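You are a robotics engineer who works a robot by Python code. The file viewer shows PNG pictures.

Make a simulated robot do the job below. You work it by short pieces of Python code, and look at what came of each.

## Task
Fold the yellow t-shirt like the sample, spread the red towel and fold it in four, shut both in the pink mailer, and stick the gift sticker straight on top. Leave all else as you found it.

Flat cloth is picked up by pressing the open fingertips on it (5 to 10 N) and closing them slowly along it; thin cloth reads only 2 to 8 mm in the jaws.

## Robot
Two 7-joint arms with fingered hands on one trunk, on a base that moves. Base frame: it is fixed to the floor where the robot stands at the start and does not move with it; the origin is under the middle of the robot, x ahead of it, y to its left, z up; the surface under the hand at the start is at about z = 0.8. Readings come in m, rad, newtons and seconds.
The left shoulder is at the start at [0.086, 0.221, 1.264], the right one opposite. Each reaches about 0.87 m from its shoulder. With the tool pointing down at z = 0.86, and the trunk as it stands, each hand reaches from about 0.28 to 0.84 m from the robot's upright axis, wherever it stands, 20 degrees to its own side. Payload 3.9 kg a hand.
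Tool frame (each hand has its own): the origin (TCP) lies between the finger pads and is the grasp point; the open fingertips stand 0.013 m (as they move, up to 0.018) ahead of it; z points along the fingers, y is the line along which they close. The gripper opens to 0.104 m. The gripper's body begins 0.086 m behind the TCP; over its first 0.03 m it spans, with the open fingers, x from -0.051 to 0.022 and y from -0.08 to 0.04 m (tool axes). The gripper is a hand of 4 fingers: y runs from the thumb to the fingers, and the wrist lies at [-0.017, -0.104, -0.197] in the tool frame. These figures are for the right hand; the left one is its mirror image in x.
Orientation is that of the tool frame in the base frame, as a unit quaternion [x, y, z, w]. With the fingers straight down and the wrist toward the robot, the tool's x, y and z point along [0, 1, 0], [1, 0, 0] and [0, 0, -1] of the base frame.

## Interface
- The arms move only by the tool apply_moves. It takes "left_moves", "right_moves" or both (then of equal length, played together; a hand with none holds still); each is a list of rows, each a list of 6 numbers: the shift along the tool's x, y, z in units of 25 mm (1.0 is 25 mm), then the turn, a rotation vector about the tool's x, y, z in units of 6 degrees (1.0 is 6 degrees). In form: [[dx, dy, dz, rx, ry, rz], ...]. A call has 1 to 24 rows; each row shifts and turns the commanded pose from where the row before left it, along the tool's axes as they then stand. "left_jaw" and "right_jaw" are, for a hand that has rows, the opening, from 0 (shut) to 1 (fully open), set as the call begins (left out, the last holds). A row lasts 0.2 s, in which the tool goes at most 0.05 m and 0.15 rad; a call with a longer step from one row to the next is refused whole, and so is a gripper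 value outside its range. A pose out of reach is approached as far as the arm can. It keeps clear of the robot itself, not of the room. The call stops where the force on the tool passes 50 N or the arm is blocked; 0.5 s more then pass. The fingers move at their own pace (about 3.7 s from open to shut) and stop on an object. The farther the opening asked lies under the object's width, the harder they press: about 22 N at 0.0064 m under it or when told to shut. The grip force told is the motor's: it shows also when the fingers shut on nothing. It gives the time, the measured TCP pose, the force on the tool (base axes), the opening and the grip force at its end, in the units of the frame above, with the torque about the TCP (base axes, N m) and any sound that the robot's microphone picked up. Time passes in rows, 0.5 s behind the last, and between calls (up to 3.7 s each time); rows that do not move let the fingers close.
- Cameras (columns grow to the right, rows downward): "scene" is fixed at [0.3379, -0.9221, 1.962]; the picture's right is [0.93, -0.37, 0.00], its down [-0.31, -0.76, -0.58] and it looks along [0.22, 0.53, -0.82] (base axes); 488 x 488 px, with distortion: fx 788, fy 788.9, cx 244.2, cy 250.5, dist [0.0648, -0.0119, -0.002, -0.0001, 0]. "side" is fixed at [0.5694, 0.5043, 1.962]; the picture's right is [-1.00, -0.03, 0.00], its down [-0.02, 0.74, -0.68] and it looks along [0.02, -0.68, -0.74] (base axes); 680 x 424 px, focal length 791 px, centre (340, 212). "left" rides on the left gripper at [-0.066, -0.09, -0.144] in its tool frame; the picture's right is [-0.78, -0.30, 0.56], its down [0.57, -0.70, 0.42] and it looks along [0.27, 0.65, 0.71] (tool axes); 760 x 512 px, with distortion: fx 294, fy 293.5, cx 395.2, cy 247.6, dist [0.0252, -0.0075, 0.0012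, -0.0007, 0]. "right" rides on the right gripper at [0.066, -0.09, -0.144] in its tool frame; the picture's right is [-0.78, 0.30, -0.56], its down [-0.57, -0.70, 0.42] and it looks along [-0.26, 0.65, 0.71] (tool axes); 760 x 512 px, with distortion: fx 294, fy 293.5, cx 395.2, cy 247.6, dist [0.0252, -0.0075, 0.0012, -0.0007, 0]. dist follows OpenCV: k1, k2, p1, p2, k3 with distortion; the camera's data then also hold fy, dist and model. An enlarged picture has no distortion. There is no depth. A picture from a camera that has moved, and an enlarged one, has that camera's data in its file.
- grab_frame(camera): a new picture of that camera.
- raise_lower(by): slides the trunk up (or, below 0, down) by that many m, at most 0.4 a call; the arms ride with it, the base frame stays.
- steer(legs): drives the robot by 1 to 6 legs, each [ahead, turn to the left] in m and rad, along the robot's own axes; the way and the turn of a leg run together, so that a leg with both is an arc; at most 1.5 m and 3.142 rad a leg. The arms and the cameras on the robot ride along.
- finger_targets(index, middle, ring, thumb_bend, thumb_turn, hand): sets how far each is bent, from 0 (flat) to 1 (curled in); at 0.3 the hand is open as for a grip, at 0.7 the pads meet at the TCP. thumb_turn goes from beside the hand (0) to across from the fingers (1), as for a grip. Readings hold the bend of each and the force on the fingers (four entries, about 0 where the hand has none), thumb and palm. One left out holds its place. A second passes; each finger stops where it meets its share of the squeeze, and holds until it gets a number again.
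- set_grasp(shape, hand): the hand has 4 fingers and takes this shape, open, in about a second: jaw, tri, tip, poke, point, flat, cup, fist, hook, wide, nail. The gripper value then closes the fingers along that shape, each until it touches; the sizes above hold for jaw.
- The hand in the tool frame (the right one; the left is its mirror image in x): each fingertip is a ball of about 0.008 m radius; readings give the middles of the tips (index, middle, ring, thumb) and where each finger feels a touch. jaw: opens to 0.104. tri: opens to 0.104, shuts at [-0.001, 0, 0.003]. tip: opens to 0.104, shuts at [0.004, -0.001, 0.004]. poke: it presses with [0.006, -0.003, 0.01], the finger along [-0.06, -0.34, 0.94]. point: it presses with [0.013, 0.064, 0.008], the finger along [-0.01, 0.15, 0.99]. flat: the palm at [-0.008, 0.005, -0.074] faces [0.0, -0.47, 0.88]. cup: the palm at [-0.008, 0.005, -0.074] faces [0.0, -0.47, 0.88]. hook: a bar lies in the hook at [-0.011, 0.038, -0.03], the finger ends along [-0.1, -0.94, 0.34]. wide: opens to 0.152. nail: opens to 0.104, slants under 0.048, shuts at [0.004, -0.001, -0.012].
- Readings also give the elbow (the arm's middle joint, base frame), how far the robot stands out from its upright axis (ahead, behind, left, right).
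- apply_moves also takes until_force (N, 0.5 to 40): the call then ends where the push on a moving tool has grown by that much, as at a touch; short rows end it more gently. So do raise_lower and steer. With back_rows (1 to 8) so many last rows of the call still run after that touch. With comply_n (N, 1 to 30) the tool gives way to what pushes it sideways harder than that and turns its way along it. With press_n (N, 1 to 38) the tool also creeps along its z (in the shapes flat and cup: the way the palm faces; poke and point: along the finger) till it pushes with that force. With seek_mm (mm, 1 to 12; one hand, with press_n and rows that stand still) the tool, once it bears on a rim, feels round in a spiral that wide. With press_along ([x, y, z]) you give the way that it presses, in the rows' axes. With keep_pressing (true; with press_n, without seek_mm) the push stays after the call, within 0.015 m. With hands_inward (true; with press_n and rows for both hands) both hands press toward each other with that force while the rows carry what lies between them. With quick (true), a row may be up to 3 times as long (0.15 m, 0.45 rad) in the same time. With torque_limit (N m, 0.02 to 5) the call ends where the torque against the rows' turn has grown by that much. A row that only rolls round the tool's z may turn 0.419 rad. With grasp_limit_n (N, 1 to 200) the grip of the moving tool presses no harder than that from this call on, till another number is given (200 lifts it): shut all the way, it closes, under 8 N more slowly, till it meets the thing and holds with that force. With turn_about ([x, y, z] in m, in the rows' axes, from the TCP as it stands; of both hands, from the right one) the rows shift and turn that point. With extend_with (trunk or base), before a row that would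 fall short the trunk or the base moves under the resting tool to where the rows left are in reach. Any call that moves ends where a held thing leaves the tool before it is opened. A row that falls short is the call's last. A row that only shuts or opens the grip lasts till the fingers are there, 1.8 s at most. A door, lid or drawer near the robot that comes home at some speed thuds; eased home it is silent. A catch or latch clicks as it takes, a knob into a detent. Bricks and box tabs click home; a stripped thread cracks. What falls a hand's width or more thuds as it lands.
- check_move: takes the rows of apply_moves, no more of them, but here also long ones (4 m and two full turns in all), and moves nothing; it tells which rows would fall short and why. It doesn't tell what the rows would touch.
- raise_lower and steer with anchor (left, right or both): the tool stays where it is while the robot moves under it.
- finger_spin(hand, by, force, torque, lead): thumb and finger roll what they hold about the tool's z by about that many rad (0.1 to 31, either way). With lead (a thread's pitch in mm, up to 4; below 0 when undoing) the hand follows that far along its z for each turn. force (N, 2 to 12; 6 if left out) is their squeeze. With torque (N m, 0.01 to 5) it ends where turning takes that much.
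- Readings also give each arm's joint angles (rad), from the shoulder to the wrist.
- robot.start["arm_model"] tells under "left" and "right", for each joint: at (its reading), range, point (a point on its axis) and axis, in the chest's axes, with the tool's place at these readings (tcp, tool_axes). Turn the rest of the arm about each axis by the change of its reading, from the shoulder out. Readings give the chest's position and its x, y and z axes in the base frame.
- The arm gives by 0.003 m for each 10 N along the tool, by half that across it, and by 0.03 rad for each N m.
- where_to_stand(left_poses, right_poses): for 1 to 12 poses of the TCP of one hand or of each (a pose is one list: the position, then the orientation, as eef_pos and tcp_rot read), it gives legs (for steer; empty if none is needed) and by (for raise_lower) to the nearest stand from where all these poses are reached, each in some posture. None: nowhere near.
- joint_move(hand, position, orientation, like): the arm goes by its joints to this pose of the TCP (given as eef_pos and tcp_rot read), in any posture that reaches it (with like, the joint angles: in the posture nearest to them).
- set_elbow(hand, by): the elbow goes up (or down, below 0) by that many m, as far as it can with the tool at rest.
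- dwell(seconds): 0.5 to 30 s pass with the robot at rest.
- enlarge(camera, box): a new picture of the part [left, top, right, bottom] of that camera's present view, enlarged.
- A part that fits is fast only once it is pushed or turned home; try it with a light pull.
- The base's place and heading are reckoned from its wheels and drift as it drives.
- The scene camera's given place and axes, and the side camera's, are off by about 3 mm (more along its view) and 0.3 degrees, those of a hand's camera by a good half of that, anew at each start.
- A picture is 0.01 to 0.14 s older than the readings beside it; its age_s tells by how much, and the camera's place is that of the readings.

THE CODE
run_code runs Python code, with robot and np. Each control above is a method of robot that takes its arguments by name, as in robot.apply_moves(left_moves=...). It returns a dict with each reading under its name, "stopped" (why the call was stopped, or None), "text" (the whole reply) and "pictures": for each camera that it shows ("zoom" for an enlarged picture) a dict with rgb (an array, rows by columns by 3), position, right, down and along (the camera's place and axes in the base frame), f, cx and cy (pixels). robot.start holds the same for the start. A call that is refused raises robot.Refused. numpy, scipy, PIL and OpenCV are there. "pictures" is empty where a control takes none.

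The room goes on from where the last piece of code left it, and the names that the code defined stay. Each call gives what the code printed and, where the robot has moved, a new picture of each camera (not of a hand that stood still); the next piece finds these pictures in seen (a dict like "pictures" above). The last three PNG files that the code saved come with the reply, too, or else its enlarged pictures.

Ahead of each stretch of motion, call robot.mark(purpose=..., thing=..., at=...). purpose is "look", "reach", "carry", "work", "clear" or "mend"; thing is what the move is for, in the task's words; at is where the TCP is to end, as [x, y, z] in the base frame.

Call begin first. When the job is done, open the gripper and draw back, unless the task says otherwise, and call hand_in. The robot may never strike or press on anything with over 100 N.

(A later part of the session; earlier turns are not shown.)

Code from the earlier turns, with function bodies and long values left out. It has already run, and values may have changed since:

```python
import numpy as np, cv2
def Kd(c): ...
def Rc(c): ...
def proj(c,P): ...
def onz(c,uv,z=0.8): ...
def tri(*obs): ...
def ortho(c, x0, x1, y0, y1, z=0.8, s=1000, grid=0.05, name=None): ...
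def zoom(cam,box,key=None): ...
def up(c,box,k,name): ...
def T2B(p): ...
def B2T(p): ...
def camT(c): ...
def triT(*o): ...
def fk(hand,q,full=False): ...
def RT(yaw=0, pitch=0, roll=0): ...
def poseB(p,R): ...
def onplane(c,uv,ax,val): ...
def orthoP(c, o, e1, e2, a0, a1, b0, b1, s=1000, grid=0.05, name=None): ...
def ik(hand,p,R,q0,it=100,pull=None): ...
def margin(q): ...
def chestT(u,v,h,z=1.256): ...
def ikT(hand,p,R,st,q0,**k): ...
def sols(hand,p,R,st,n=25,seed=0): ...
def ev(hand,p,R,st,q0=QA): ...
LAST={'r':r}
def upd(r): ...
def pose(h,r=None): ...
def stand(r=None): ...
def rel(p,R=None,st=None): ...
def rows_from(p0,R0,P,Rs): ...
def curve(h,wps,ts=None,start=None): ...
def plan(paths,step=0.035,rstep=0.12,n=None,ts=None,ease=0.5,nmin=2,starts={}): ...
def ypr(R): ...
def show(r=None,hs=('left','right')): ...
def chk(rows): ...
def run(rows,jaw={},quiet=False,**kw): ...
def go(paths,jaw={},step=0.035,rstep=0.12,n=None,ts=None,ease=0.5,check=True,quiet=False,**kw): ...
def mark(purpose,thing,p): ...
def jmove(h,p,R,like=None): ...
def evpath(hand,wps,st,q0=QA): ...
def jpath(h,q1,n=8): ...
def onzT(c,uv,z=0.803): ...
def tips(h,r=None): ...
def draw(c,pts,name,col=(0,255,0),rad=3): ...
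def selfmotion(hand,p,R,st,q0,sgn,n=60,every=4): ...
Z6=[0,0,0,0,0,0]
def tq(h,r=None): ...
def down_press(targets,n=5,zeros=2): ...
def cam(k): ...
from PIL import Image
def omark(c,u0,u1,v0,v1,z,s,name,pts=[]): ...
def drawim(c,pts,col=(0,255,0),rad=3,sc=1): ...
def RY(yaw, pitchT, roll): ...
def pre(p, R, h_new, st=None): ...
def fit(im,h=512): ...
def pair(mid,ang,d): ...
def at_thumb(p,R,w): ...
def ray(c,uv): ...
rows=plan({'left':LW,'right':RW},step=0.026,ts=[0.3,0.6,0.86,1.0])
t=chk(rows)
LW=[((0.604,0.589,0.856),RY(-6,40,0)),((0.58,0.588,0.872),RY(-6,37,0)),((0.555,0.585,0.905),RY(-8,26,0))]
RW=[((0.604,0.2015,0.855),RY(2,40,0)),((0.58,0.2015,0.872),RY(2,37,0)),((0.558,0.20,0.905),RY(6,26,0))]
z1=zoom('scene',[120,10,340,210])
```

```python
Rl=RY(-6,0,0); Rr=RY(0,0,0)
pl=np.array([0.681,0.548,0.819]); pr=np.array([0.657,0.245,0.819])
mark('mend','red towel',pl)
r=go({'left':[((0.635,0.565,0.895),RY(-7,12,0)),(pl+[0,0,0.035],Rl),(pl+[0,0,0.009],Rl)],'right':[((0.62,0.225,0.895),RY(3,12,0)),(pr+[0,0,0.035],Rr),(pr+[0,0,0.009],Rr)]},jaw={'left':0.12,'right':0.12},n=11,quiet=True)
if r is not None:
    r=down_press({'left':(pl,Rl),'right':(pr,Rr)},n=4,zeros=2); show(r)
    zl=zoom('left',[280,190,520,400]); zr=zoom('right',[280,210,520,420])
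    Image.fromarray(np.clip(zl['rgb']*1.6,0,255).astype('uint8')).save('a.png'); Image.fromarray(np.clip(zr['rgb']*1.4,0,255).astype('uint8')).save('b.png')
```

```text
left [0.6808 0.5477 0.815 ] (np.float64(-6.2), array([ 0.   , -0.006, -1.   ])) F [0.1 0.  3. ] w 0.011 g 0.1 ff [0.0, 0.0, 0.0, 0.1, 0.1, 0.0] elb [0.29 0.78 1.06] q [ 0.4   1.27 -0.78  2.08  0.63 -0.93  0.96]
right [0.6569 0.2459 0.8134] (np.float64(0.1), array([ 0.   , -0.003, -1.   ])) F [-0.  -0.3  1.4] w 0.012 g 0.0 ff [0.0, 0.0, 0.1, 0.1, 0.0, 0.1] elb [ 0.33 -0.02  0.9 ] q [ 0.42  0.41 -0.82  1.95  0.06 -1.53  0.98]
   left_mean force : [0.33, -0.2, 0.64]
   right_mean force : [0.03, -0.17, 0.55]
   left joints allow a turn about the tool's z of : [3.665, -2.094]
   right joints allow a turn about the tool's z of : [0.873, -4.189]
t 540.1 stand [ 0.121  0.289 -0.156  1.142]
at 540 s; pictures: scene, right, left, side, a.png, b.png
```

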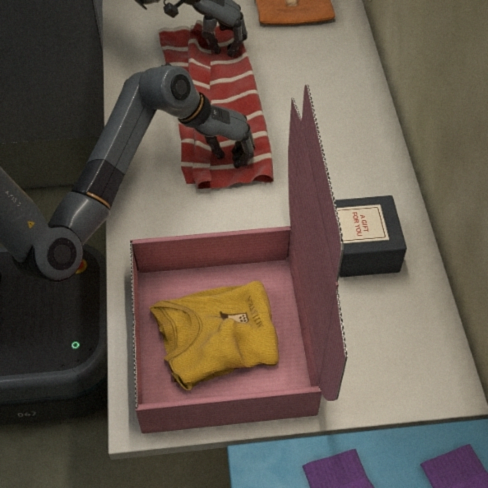

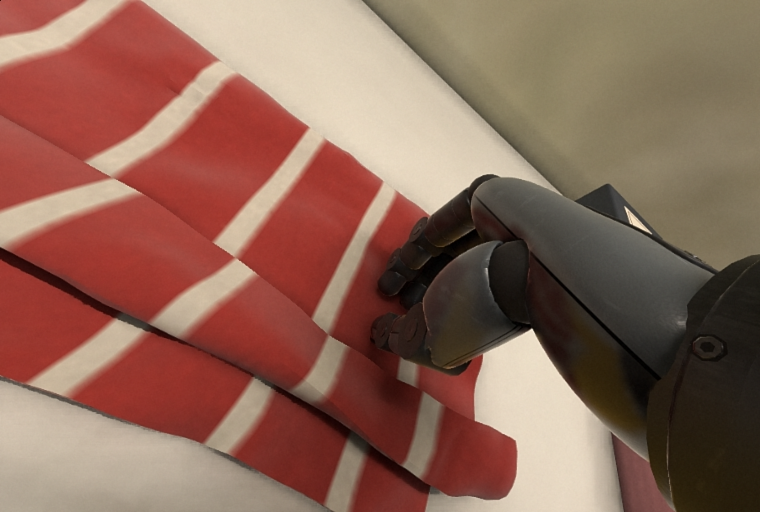

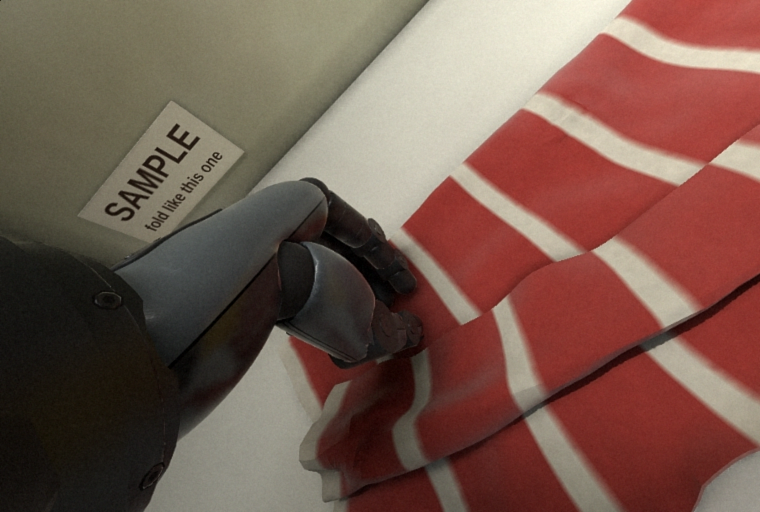

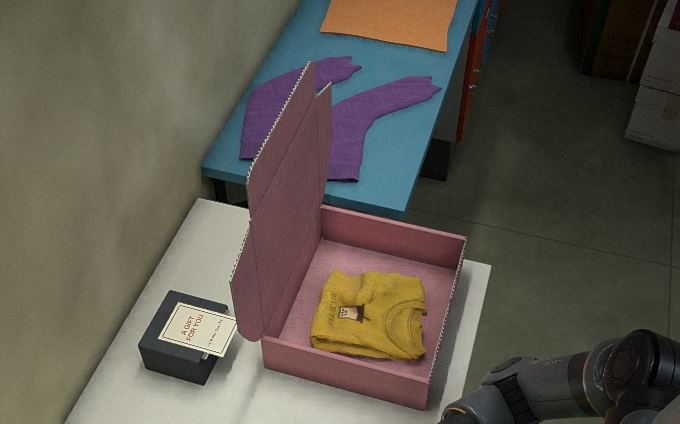

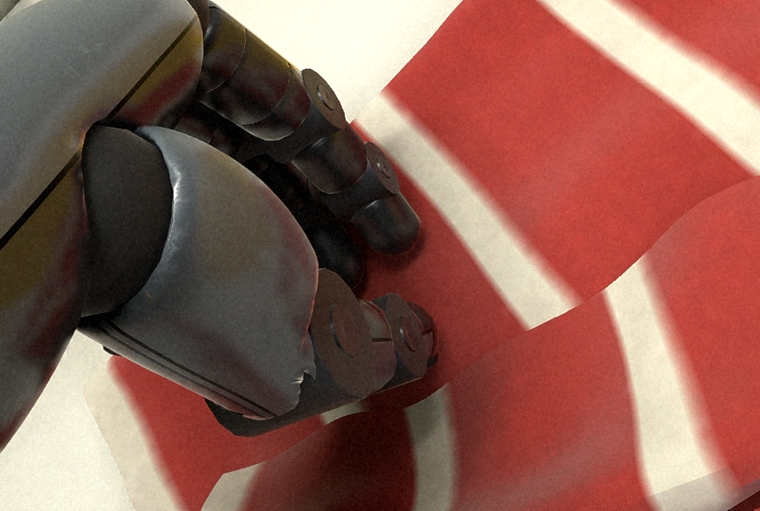

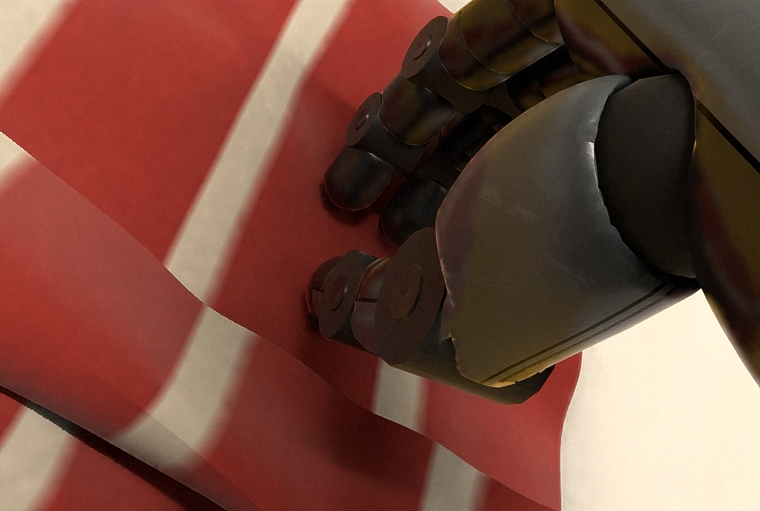

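```python
row=[0,-0.045/16/0.025,0,0,0,0]
mark('work','red towel',(0.636,0.552,0.815))
r=run({'left':[row]*16,'right':[row]*16},jaw={'left':1.0,'right':1.0},press_n=3.5); print(tips('left').round(3),tips('right').round(3))
z1=zoom('scene',[120,10,340,210]); Image.fromarray(z1['rgb']).save('a.png')
```

```text
left [0.6365 0.5521 0.8141] (np.float64(-6.2), array([ 0.01 , -0.006, -1.   ])) F [ 0.6 -0.3  3.3] w 0.0946 g 0.0 ff [0.1, 0.0, 0.0, 0.0, 0.1, 0.1] elb [0.26 0.79 1.08] q [ 0.25  1.38 -0.73  2.22  0.55 -0.89  1.05]
right [0.6127 0.2459 0.8122] (np.float64(0.1), array([ 0.012, -0.004, -1.   ])) F [1.3 0.1 3.8] w 0.1028 g 0.1 ff [0.1, 0.0, 0.0, 0.1, 0.0, 0.1] elb [ 0.3  -0.03  0.89] q [ 0.32  0.44 -0.87  2.09 -0.03 -1.57  1.02]
   left joints allow a turn about the tool's z of : [3.84, -1.92]
   right joints allow a turn about the tool's z of : [0.873, -4.363]
t 543.7 stand [ 0.121  0.289 -0.156  1.142]
[[0.694 0.534 0.812]
 [0.697 0.557 0.811]
 [0.633 0.583 0.869]
 [0.576 0.559 0.813]] [[0.668 0.258 0.808]
 [0.673 0.235 0.809]
 [0.672 0.211 0.814]
 [0.553 0.245 0.81 ]]
at 545 s; pictures: scene, right, left, side, a.png
```

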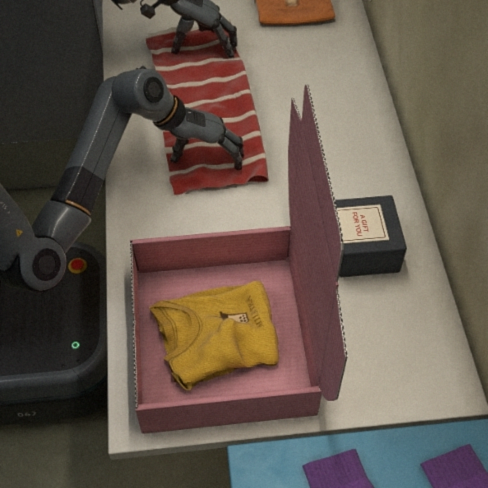

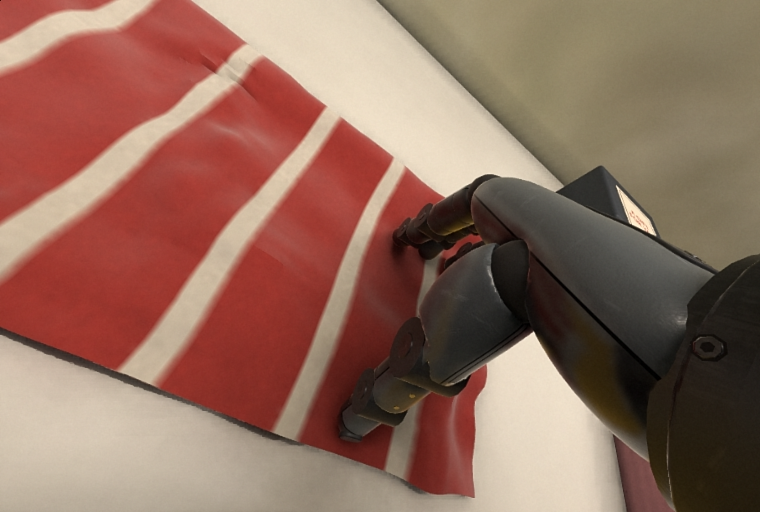

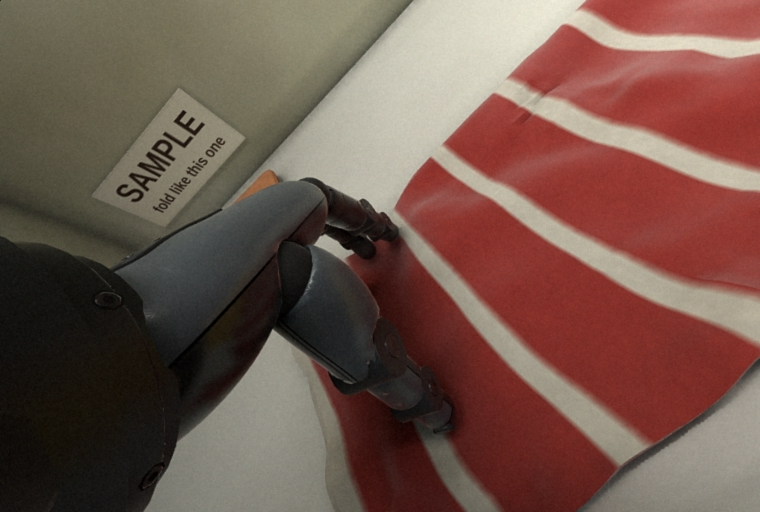

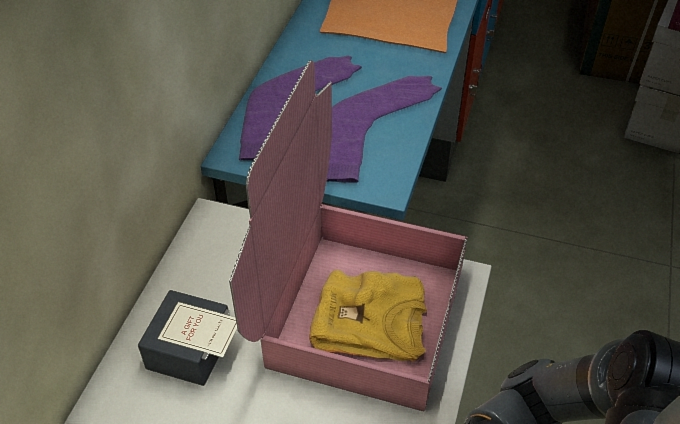

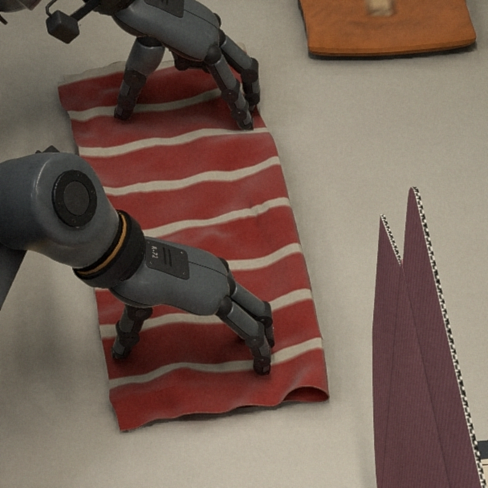

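```python
mark('clear','red towel',(0.636,0.552,0.914))
r=upd(robot.raise_lower(by=0.10)); show(r)
z1=zoom('scene',[110,10,320,210]); Image.fromarray(z1['rgb']).save('a.png')
omark(z1,0.46,0.80,0.10,0.70,0.808,1400,'b.png')
cl=cam('left'); cr=cam('right')
Image.fromarray(np.vstack([np.clip(cl['rgb']*1.4,0,255).astype('uint8'),cr['rgb']])).save('c.png')
```

```text
left [0.6362 0.5527 0.9114] (np.float64(-6.2), array([ 0.   , -0.006, -1.   ])) F [ 0.3 -0.   0.3] w 0.0946 g 0.1 ff [0.0, 0.0, 0.0, 0.0, 0.0, 0.0] elb [0.26 0.79 1.18] q [ 0.25  1.38 -0.74  2.22  0.56 -0.89  1.05]
right [0.6125 0.2454 0.9094] (np.float64(0.0), array([ 0.002, -0.004, -1.   ])) F [ 0.  -0.1  0.5] w 0.1024 g 0.0 ff [0.0, 0.0, 0.1, 0.0, 0.0, 0.0] elb [ 0.31 -0.03  0.99] q [ 0.32  0.44 -0.86  2.08 -0.02 -1.57  1.02]
t 547.9 stand [ 0.121  0.289 -0.156  1.242]
at 551 s; pictures: scene, right, left, side, a.png, b.png, c.png
```

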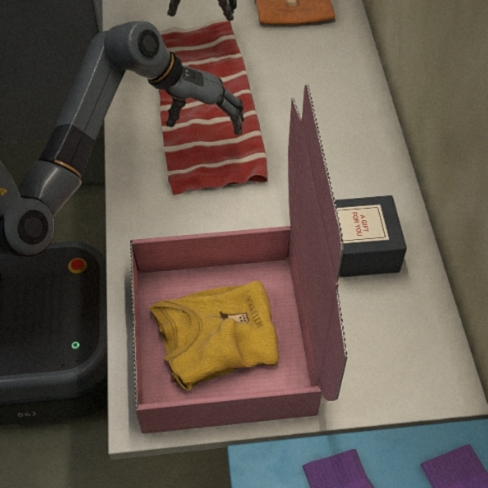

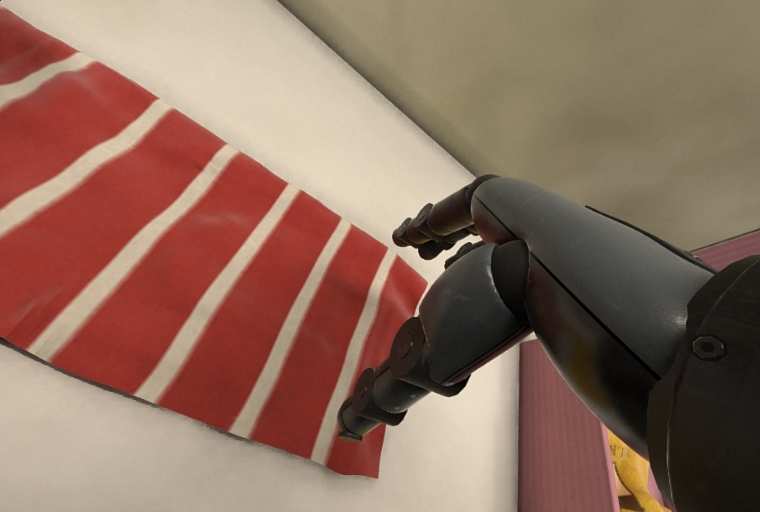

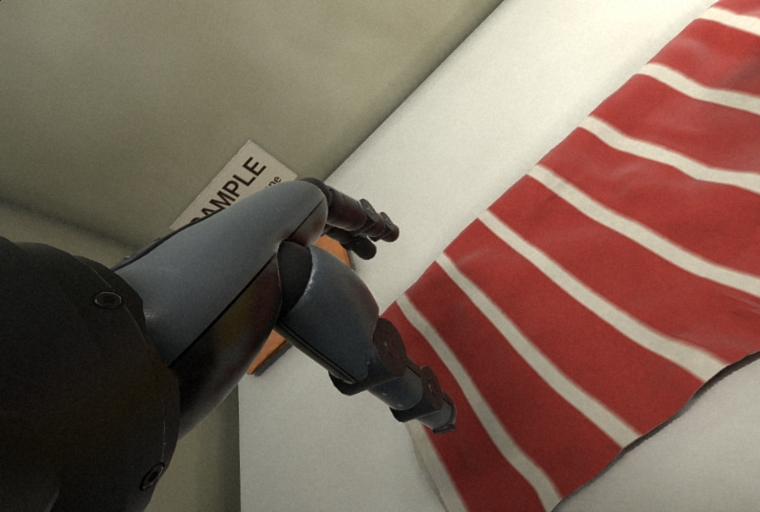

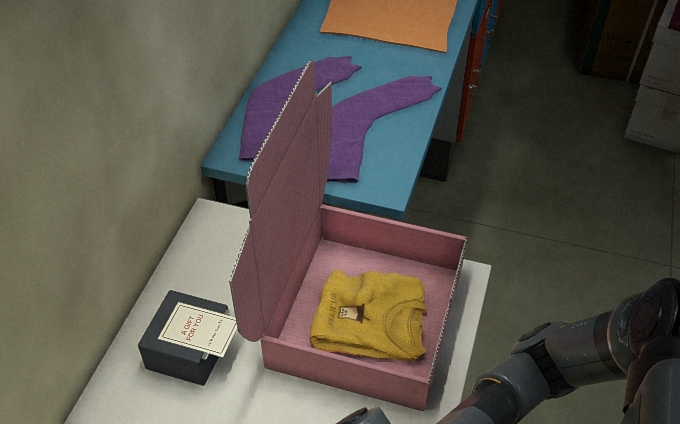

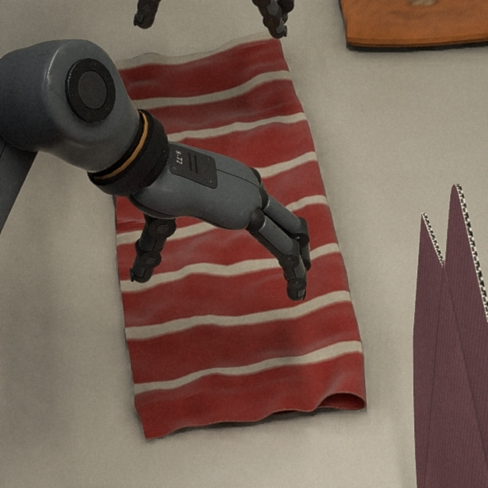

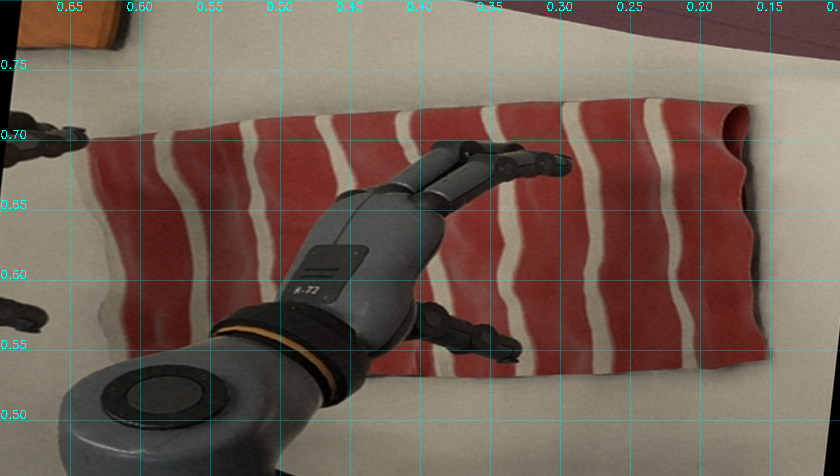

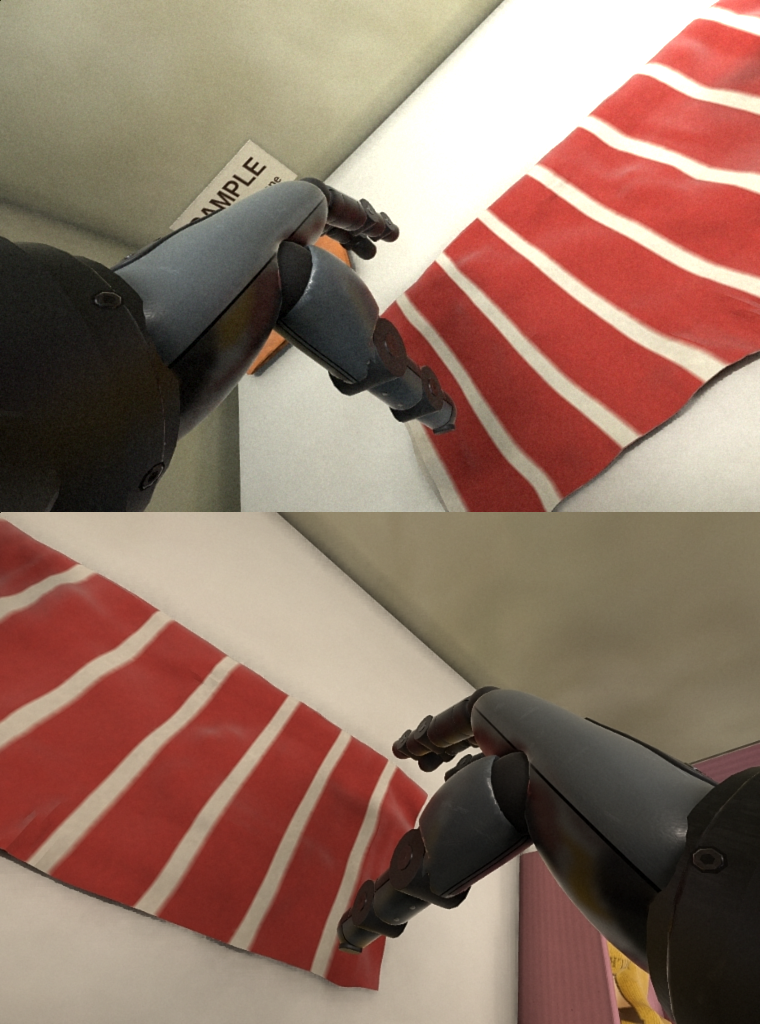

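```python
a=omark(cl,0.48,0.76,0.10,0.68,0.807,1300,None); b=omark(cr,0.48,0.76,0.10,0.68,0.807,1300,None)
Image.fromarray(np.vstack([np.clip(a*1.4,0,255).astype('uint8'),b])).save('a.png')
st=stand(); qL=np.array(LAST['r']['left_joint angles']); qR=np.array(LAST['r']['right_joint angles'])
evpath('left',[((0.60,0.48,0.89),RY(-45,0,0)),((0.565,0.395,0.82),RT(-90,0,0)),((0.565,0.39,1.0),RT(-90,0,0)),((0.555,0.36,1.15),RT(-90,0,0))],st,qL)
evpath('right',[((0.64,0.32,0.89),RY(45,0,0)),((0.668,0.40,0.82),RT(90,0,0)),((0.668,0.39,1.0),RT(90,0,0)),((0.658,0.36,1.15),RT(90,0,0))],st,qR)
```

```text
left [0.6  0.48 0.89] e0.000 m0.28 j4 axis0.48 elb[0.27 0.78 1.17] q[ 0.3  1.3 -0.8  2.2  1.  -0.7  0.2]
   left [0.565 0.395 0.82 ] e0.000 m0.53 j4 axis0.46 elb[0.32 0.73 1.09] q[ 0.5  1.  -0.9  2.   1.4 -1.  -0.8]
   left [0.565 0.39  1.   ] e0.000 m0.27 j4 axis0.48 elb[0.34 0.75 1.17] q[ 0.7  1.2 -0.7  2.2  1.7 -1.1 -0.5]
   left [0.555 0.36  1.15 ] e0.000 m0.26 j4 axis0.47 elb[0.38 0.74 1.24] q[ 1.   1.2 -0.6  2.2  2.  -1.3 -0.3]
   right [0.64 0.32 0.89] e0.000 m0.59 j4 axis0.42 elb[ 0.39 -0.06  1.07] q[ 0.7  0.6 -1.1  1.9  0.6 -1.   0.5]
   right [0.668 0.4   0.82 ] e0.000 m0.68 j2 axis0.40 elb[0.44 0.05 1.08] q[ 0.9  0.3 -1.1  1.3  1.3 -1.  -0.7]
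   right [0.668 0.39  1.   ] e0.000 m0.87 j6 axis0.46 elb[0.48 0.   1.16] q[ 1.1  0.5 -1.   1.6  1.5 -1.1 -0.4]
   right [0.658 0.36  1.15 ] e0.000 m0.70 j6 axis0.48 elb[ 0.48 -0.02  1.24] q[ 1.4  0.7 -0.9  1.7  1.7 -1.3 -0.3]
at 551 s; pictures: a.png
```

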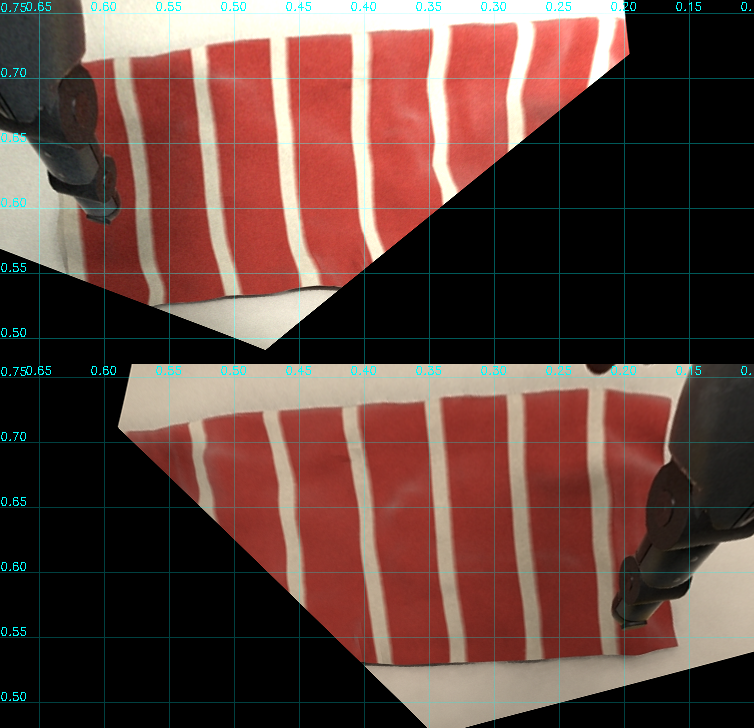

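```python
Rl=RT(-86,2,0); Rr=RT(94,2,0)
pl=np.array([0.569,0.399,0.819]); pr=np.array([0.669,0.407,0.819])
LW=[((0.582,0.50,0.895),RT(-58,1,0)),(pl+[0,0.012,0.045],Rl),(pl+[0,0,0.009],Rl)]
RW=[((0.662,0.305,0.895),RT(62,1,0)),(pr+[0,-0.012,0.045],Rr),(pr+[0,0,0.009],Rr)]
rows=plan({'left':LW,'right':RW},step=0.03,rstep=0.135,ts=[0.55,0.87,1.0],ease=0.3); print(len(rows['left'])); t=chk(rows); print(t)
if 'short' not in t:
    mark('reach','red towel',pl)
    r=run(rows,jaw={'left':0.62,'right':0.62},quiet=True)
    if not r['stopped']:
        r=down_press({'left':(pl,Rl),'right':(pr,Rr)},n=7,zeros=3)
    show(r); print(tips('left').round(3),tips('right').round(3))
    z1=zoom('scene',[110,10,320,210]); Image.fromarray(z1['rgb']).save('a.png')
```

```text
18
every row is in reach
left [0.5686 0.398  0.8148] (np.float64(-85.8), array([ 0.006, -0.025, -1.   ])) F [-0.5 -0.2  6.8] w 0.0648 g 0.0 ff [0.0, 0.0, 0.0, 0.0, 0.0, 0.0] elb [0.34 0.74 1.13] q [ 0.6   1.09 -1.1   2.    1.46 -0.74 -0.7 ]
right [0.6686 0.4078 0.8121] (np.float64(94.4), array([ 0.001,  0.027, -1.   ])) F [-0.6 -0.4  6.4] w 0.0638 g 0.0 ff [0.0, 0.0, 0.1, 0.0, 0.0, 0.1] elb [0.44 0.07 1.07] q [ 0.87  0.19 -0.97  1.16  1.31 -1.03 -0.84]
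   left_mean force : [-0.04, -0.41, 6.93]
   right_mean force : [0.1, -0.04, 4.68]
   left joints allow a turn about the tool's z of : [1.222, -2.793]
   right joints allow a turn about the tool's z of : [1.396, -0.524]
t 558.5 stand [ 0.121  0.289 -0.156  1.242]
[[0.562 0.357 0.812]
 [0.582 0.359 0.812]
 [0.598 0.408 0.869]
 [0.566 0.439 0.811]] [[0.656 0.447 0.81 ]
 [0.676 0.449 0.809]
 [0.699 0.452 0.813]
 [0.672 0.366 0.808]]
at 559 s; pictures: scene, right, left, side, a.png
```

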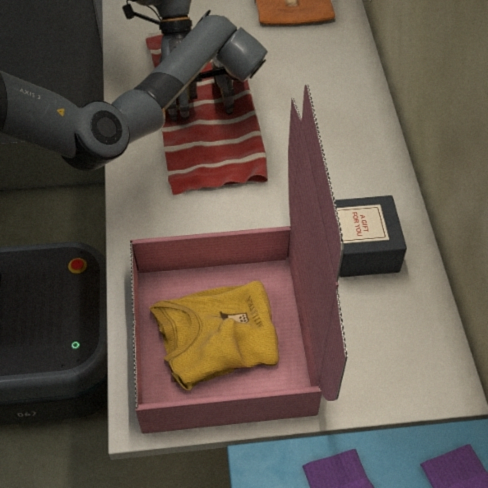

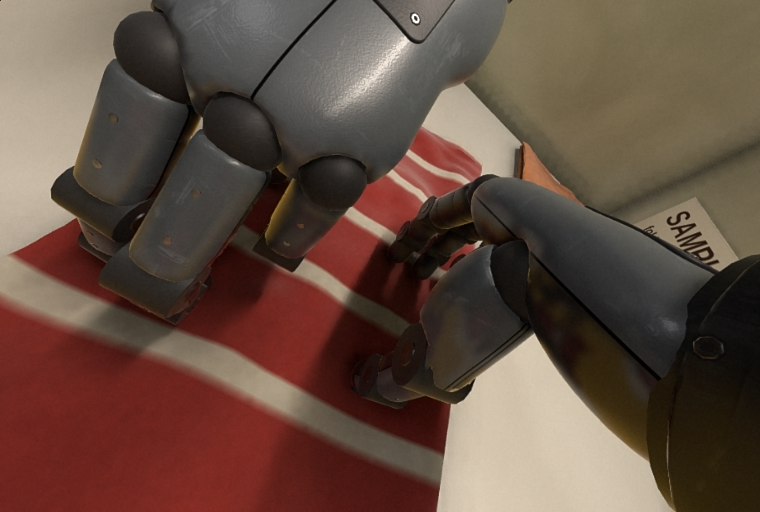

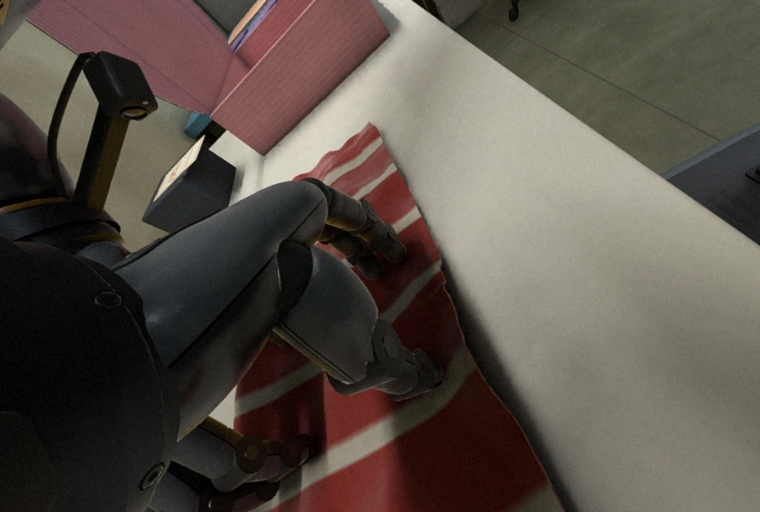

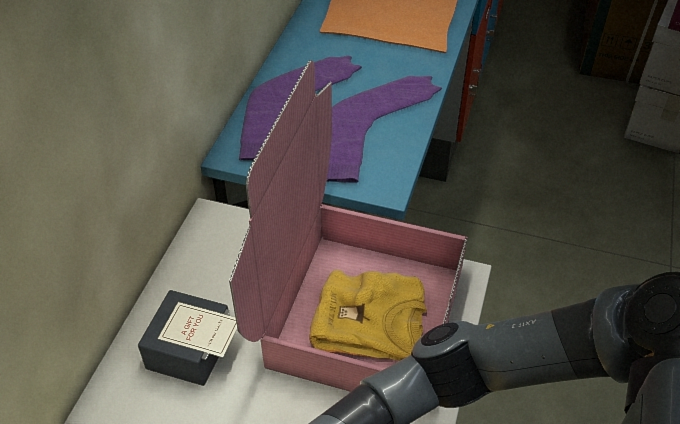

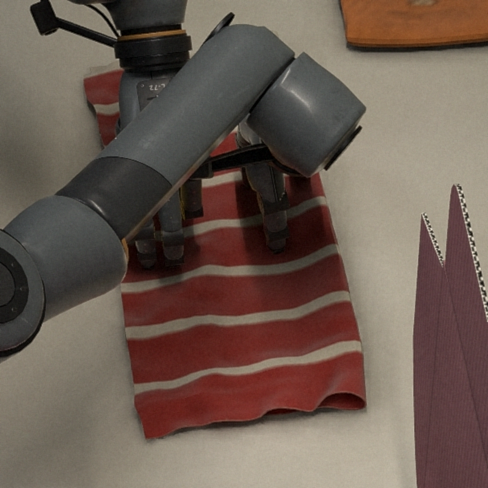

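```python
mark('work','red towel',pl)
r=run({'left':[Z6]*9,'right':[Z6]*9},jaw={'left':0.16,'right':0.16},press_n=8,quiet=True); show(r); print(tips('left').round(3),tips('right').round(3))
zl=zoom('left',[300,150,560,420]); zr=zoom('right',[200,150,520,420])
Image.fromarray(np.clip(zl['rgb']*1.8,0,255).astype('uint8')).save('a.png'); Image.fromarray(np.clip(zr['rgb']*1.8,0,255).astype('uint8')).save('b.png')
z1=zoom('scene',[110,10,320,210]); Image.fromarray(z1['rgb']).save('c.png')
```

```text
left [0.5687 0.3972 0.8145] (np.float64(-85.8), array([ 0.006, -0.035, -0.999])) F [ 0.6 -2.   6.9] w 0.0034 g 0.0 ff [0.0, 0.0, 0.1, 0.0, 0.0, 0.0] elb [0.34 0.74 1.13] q [ 0.6   1.09 -1.09  2.    1.47 -0.74 -0.71]
right [0.668  0.4089 0.8127] (np.float64(94.4), array([ 0.002,  0.035, -0.999])) F [-1.2  0.7  9.5] w 0.0004 g 0.6 ff [0.0, 0.1, 0.1, 0.1, 0.0, 0.0] elb [0.43 0.07 1.07] q [ 0.87  0.19 -0.96  1.16  1.31 -1.02 -0.85]
   left_mean force : [0.23, -1.08, 7.47]
   right_mean force : [-0.57, 0.79, 7.88]
   left joints allow a turn about the tool's z of : [1.222, -2.793]
   right joints allow a turn about the tool's z of : [1.396, -0.524]
t 562.0 stand [ 0.121  0.289 -0.156  1.242]
[[0.562 0.392 0.811]
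 [0.58  0.393 0.811]
 [0.597 0.408 0.869]
 [0.567 0.412 0.812]] [[0.661 0.413 0.809]
 [0.678 0.416 0.808]
 [0.696 0.413 0.811]
 [0.669 0.394 0.808]]
at 562 s; pictures: scene, right, left, side, a.png, b.png, c.png
```

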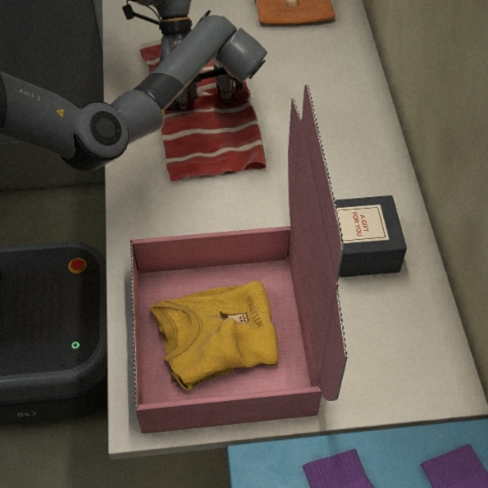

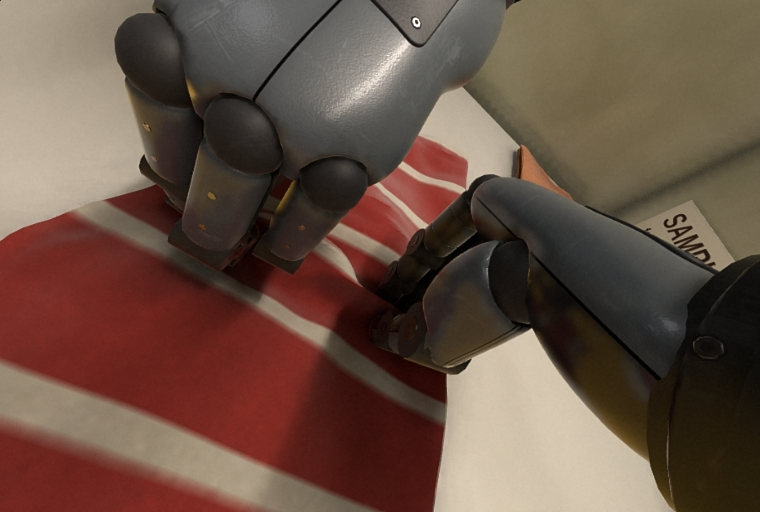

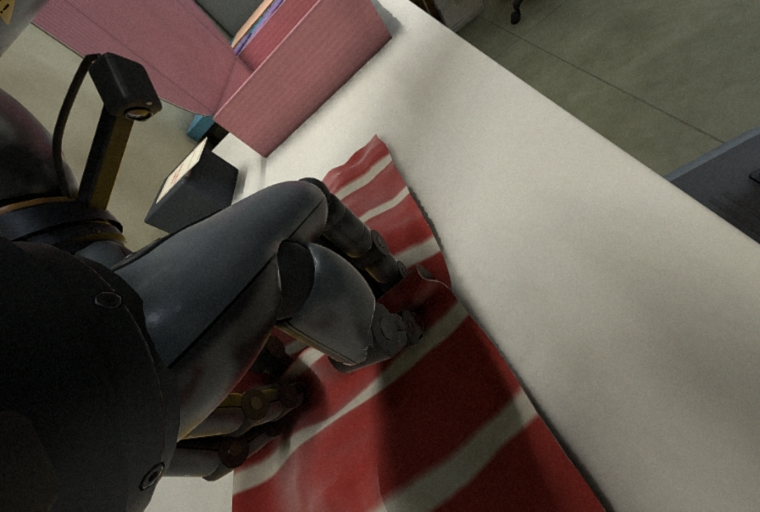

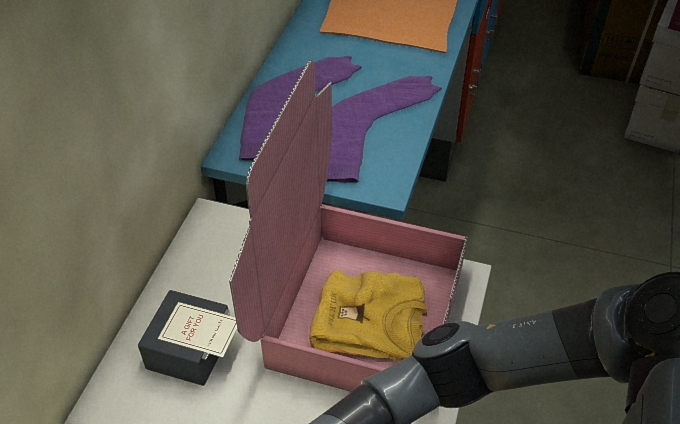

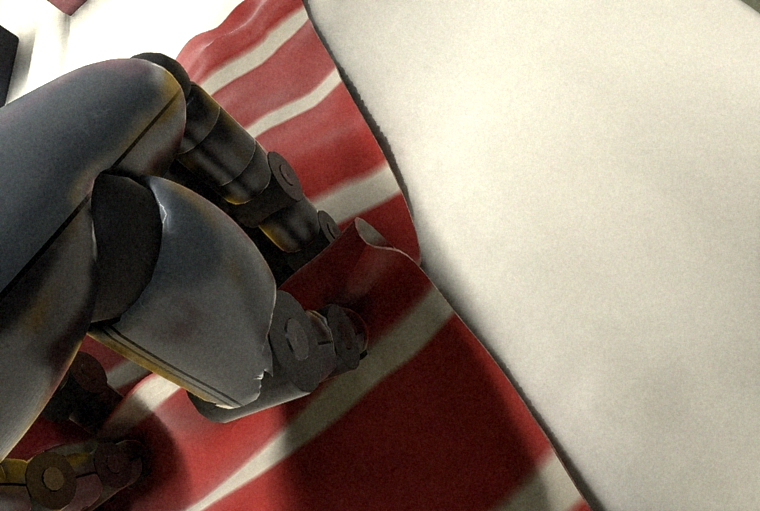

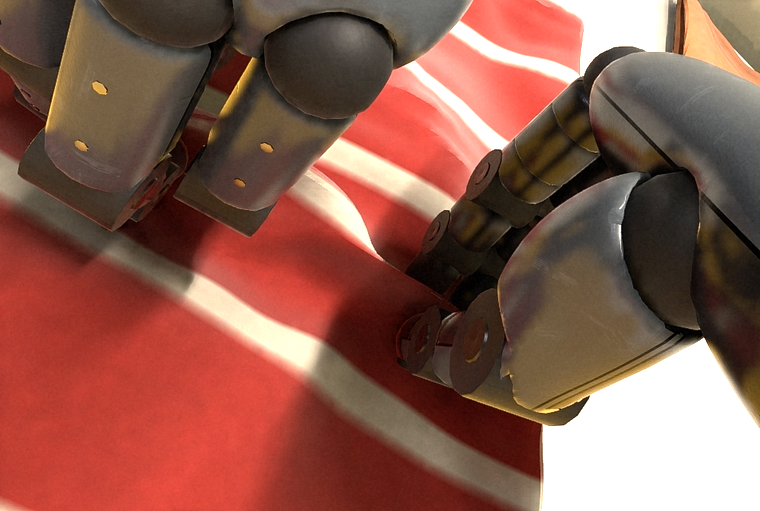

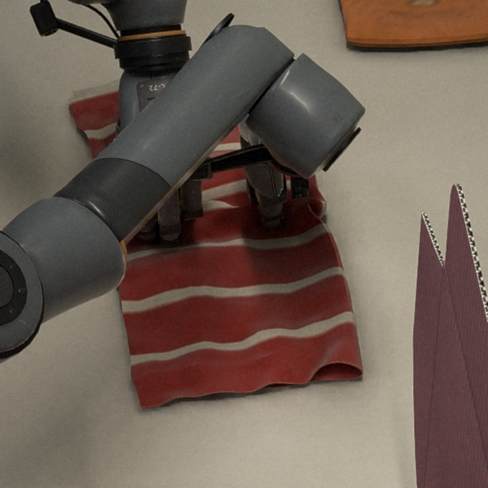

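```python
LW=[((0.569,0.399,0.90),RT(-86,1,0))]; RW=[((0.669,0.407,0.90),RT(94,1,0))]
mark('work','red towel',LW[-1][0])
rows=plan({'left':LW,'right':RW},n=6); rows={h:[Z6]*3+v for h,v in rows.items()}
r=run(rows,jaw={'left':0.0,'right':0.0})
zl=zoom('left',[300,150,600,450]); zr=zoom('right',[200,150,520,420])
Image.fromarray(np.clip(zl['rgb']*1.8,0,255).astype('uint8')).save('a.png'); Image.fromarray(np.clip(zr['rgb']*1.8,0,255).astype('uint8')).save('b.png')
z1=zoom('scene',[110,10,320,210]); Image.fromarray(z1['rgb']).save('c.png')
```

```text
left [0.5695 0.4009 0.8957] (np.float64(-85.8), array([-0.001, -0.016, -1.   ])) F [ 1.2 -0.3  0.3] w 0.0 g 22.5 ff [0.1, 0.1, 0.0, 0.1, 0.0, 0.0] elb [0.34 0.76 1.17] q [ 0.66  1.22 -0.99  2.16  1.55 -0.85 -0.6 ]
right [0.6699 0.406  0.8951] (np.float64(93.7), array([-0.001,  0.018, -1.   ])) F [-0.8  0.1  0.4] w 0.0 g 21.7 ff [0.0, 0.0, 0.0, 0.0, 0.0, 0.1] elb [0.45 0.05 1.09] q [ 0.92  0.28 -0.91  1.38  1.29 -1.16 -0.67]
   left joints allow a turn about the tool's z of : [1.222, -2.269]
   right joints allow a turn about the tool's z of : [1.396, -0.698]
t 564.6 stand [ 0.121  0.289 -0.156  1.242]
at 565 s; pictures: scene, right, left, side, a.png, b.png, c.png
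```

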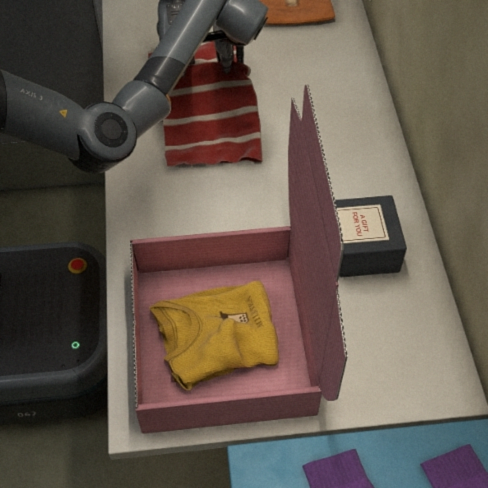

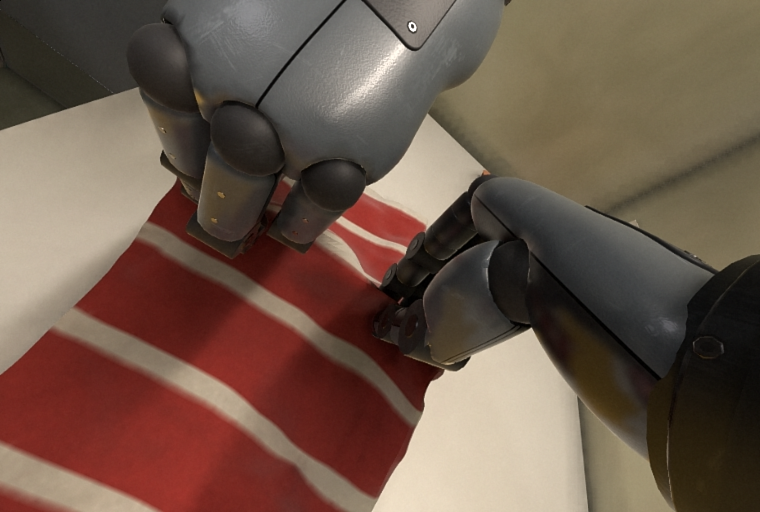

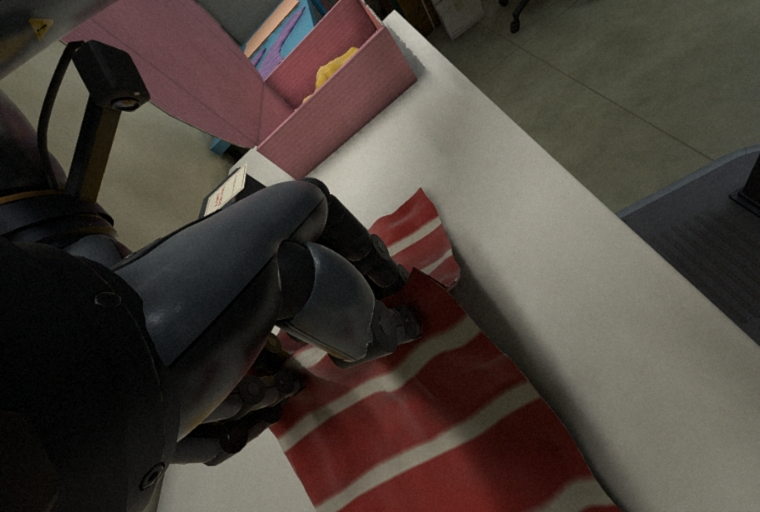

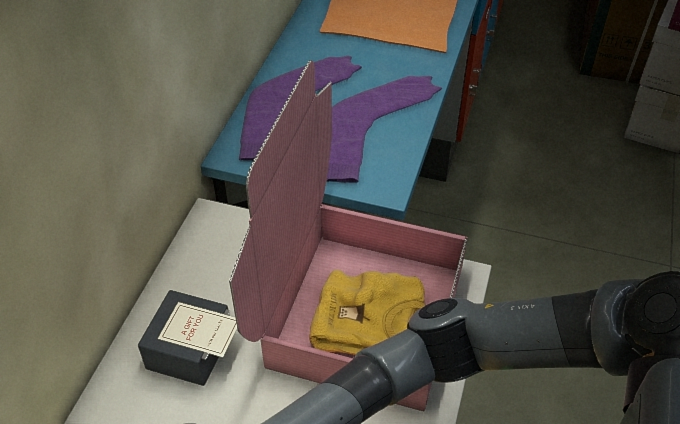

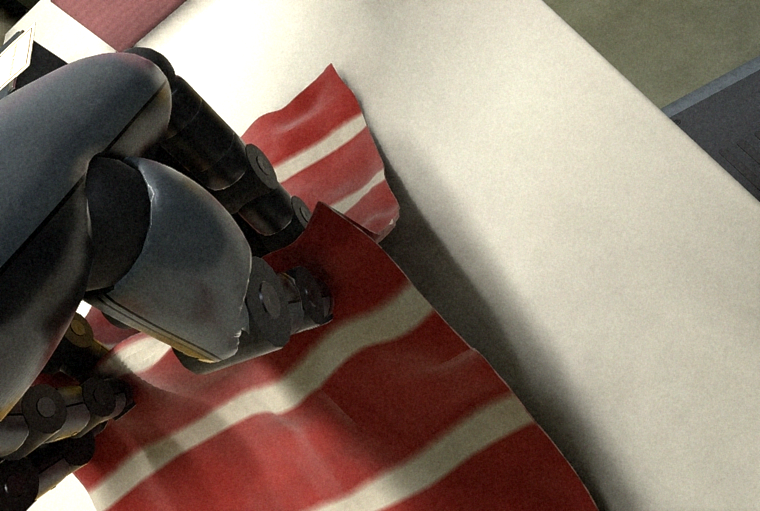

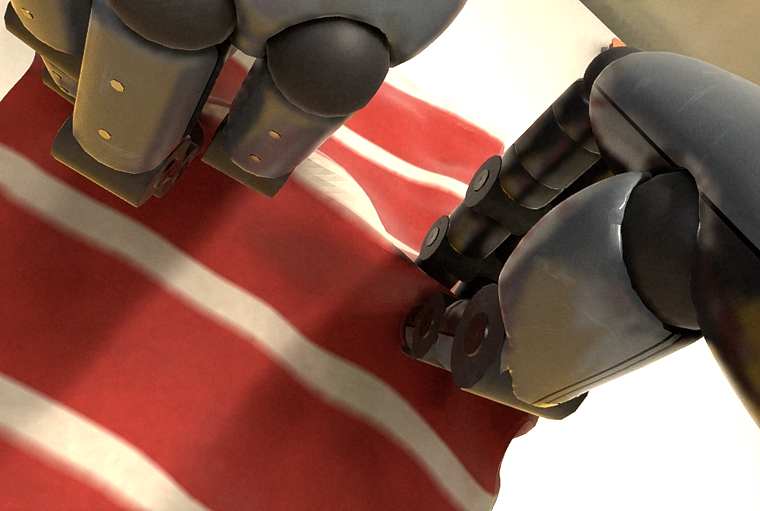

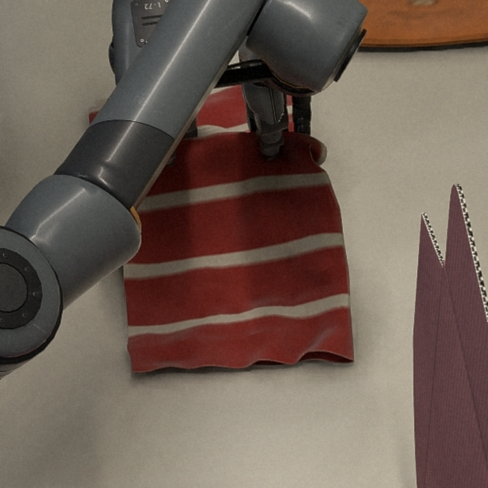

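```python
print('chair',onzT(cam('left'),(515,30),0.0).round(2))
LW=[((0.572,0.395,1.15),RT(-90,0,0))]; RW=[((0.672,0.395,1.15),RT(90,0,0))]
mark('work','red towel',LW[-1][0])
r=go({'left':LW,'right':RW},step=0.03)
zl=zoom('left',[300,100,700,500]); zr=zoom('right',[100,150,520,512])
Image.fromarray(np.clip(zl['rgb']*1.8,0,255).astype('uint8')).save('a.png'); Image.fromarray(np.clip(zr['rgb']*1.8,0,255).astype('uint8')).save('b.png')
z1=zoom('scene',[130,0,280,140]); Image.fromarray(np.clip(z1['rgb']*1.4,0,255).astype('uint8')).save('c.png')
```

```text
chair [[-0.17 -1.36  0.  ]]
left [0.5717 0.3946 1.1497] (np.float64(-90.0), array([ 0.001, -0.004, -1.   ])) F [ 0.3 -0.3 -0.2] w 0.0 g 22.3 ff [0.0, 0.0, 0.1, 0.0, 0.0, 0.1] elb [0.36 0.76 1.26] q [ 1.03  1.35 -0.61  2.2   2.07 -1.26 -0.47]
right [0.6727 0.3957 1.1493] (np.float64(90.2), array([ 0.001, -0.006, -1.   ])) F [-0.  -0.2  0.1] w 0.0 g 22.2 ff [0.1, 0.0, 0.1, 0.0, 0.0, 0.2] elb [0.49 0.04 1.19] q [ 1.25  0.38 -0.66  1.54  1.46 -1.5  -0.34]
   left joints allow a turn about the tool's z of : [1.396, -0.873]
   right joints allow a turn about the tool's z of : [1.222, -1.047]
t 567.9 stand [ 0.121  0.289 -0.156  1.243]
at 570 s; pictures: scene, right, left, side, a.png, b.png, c.png
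```

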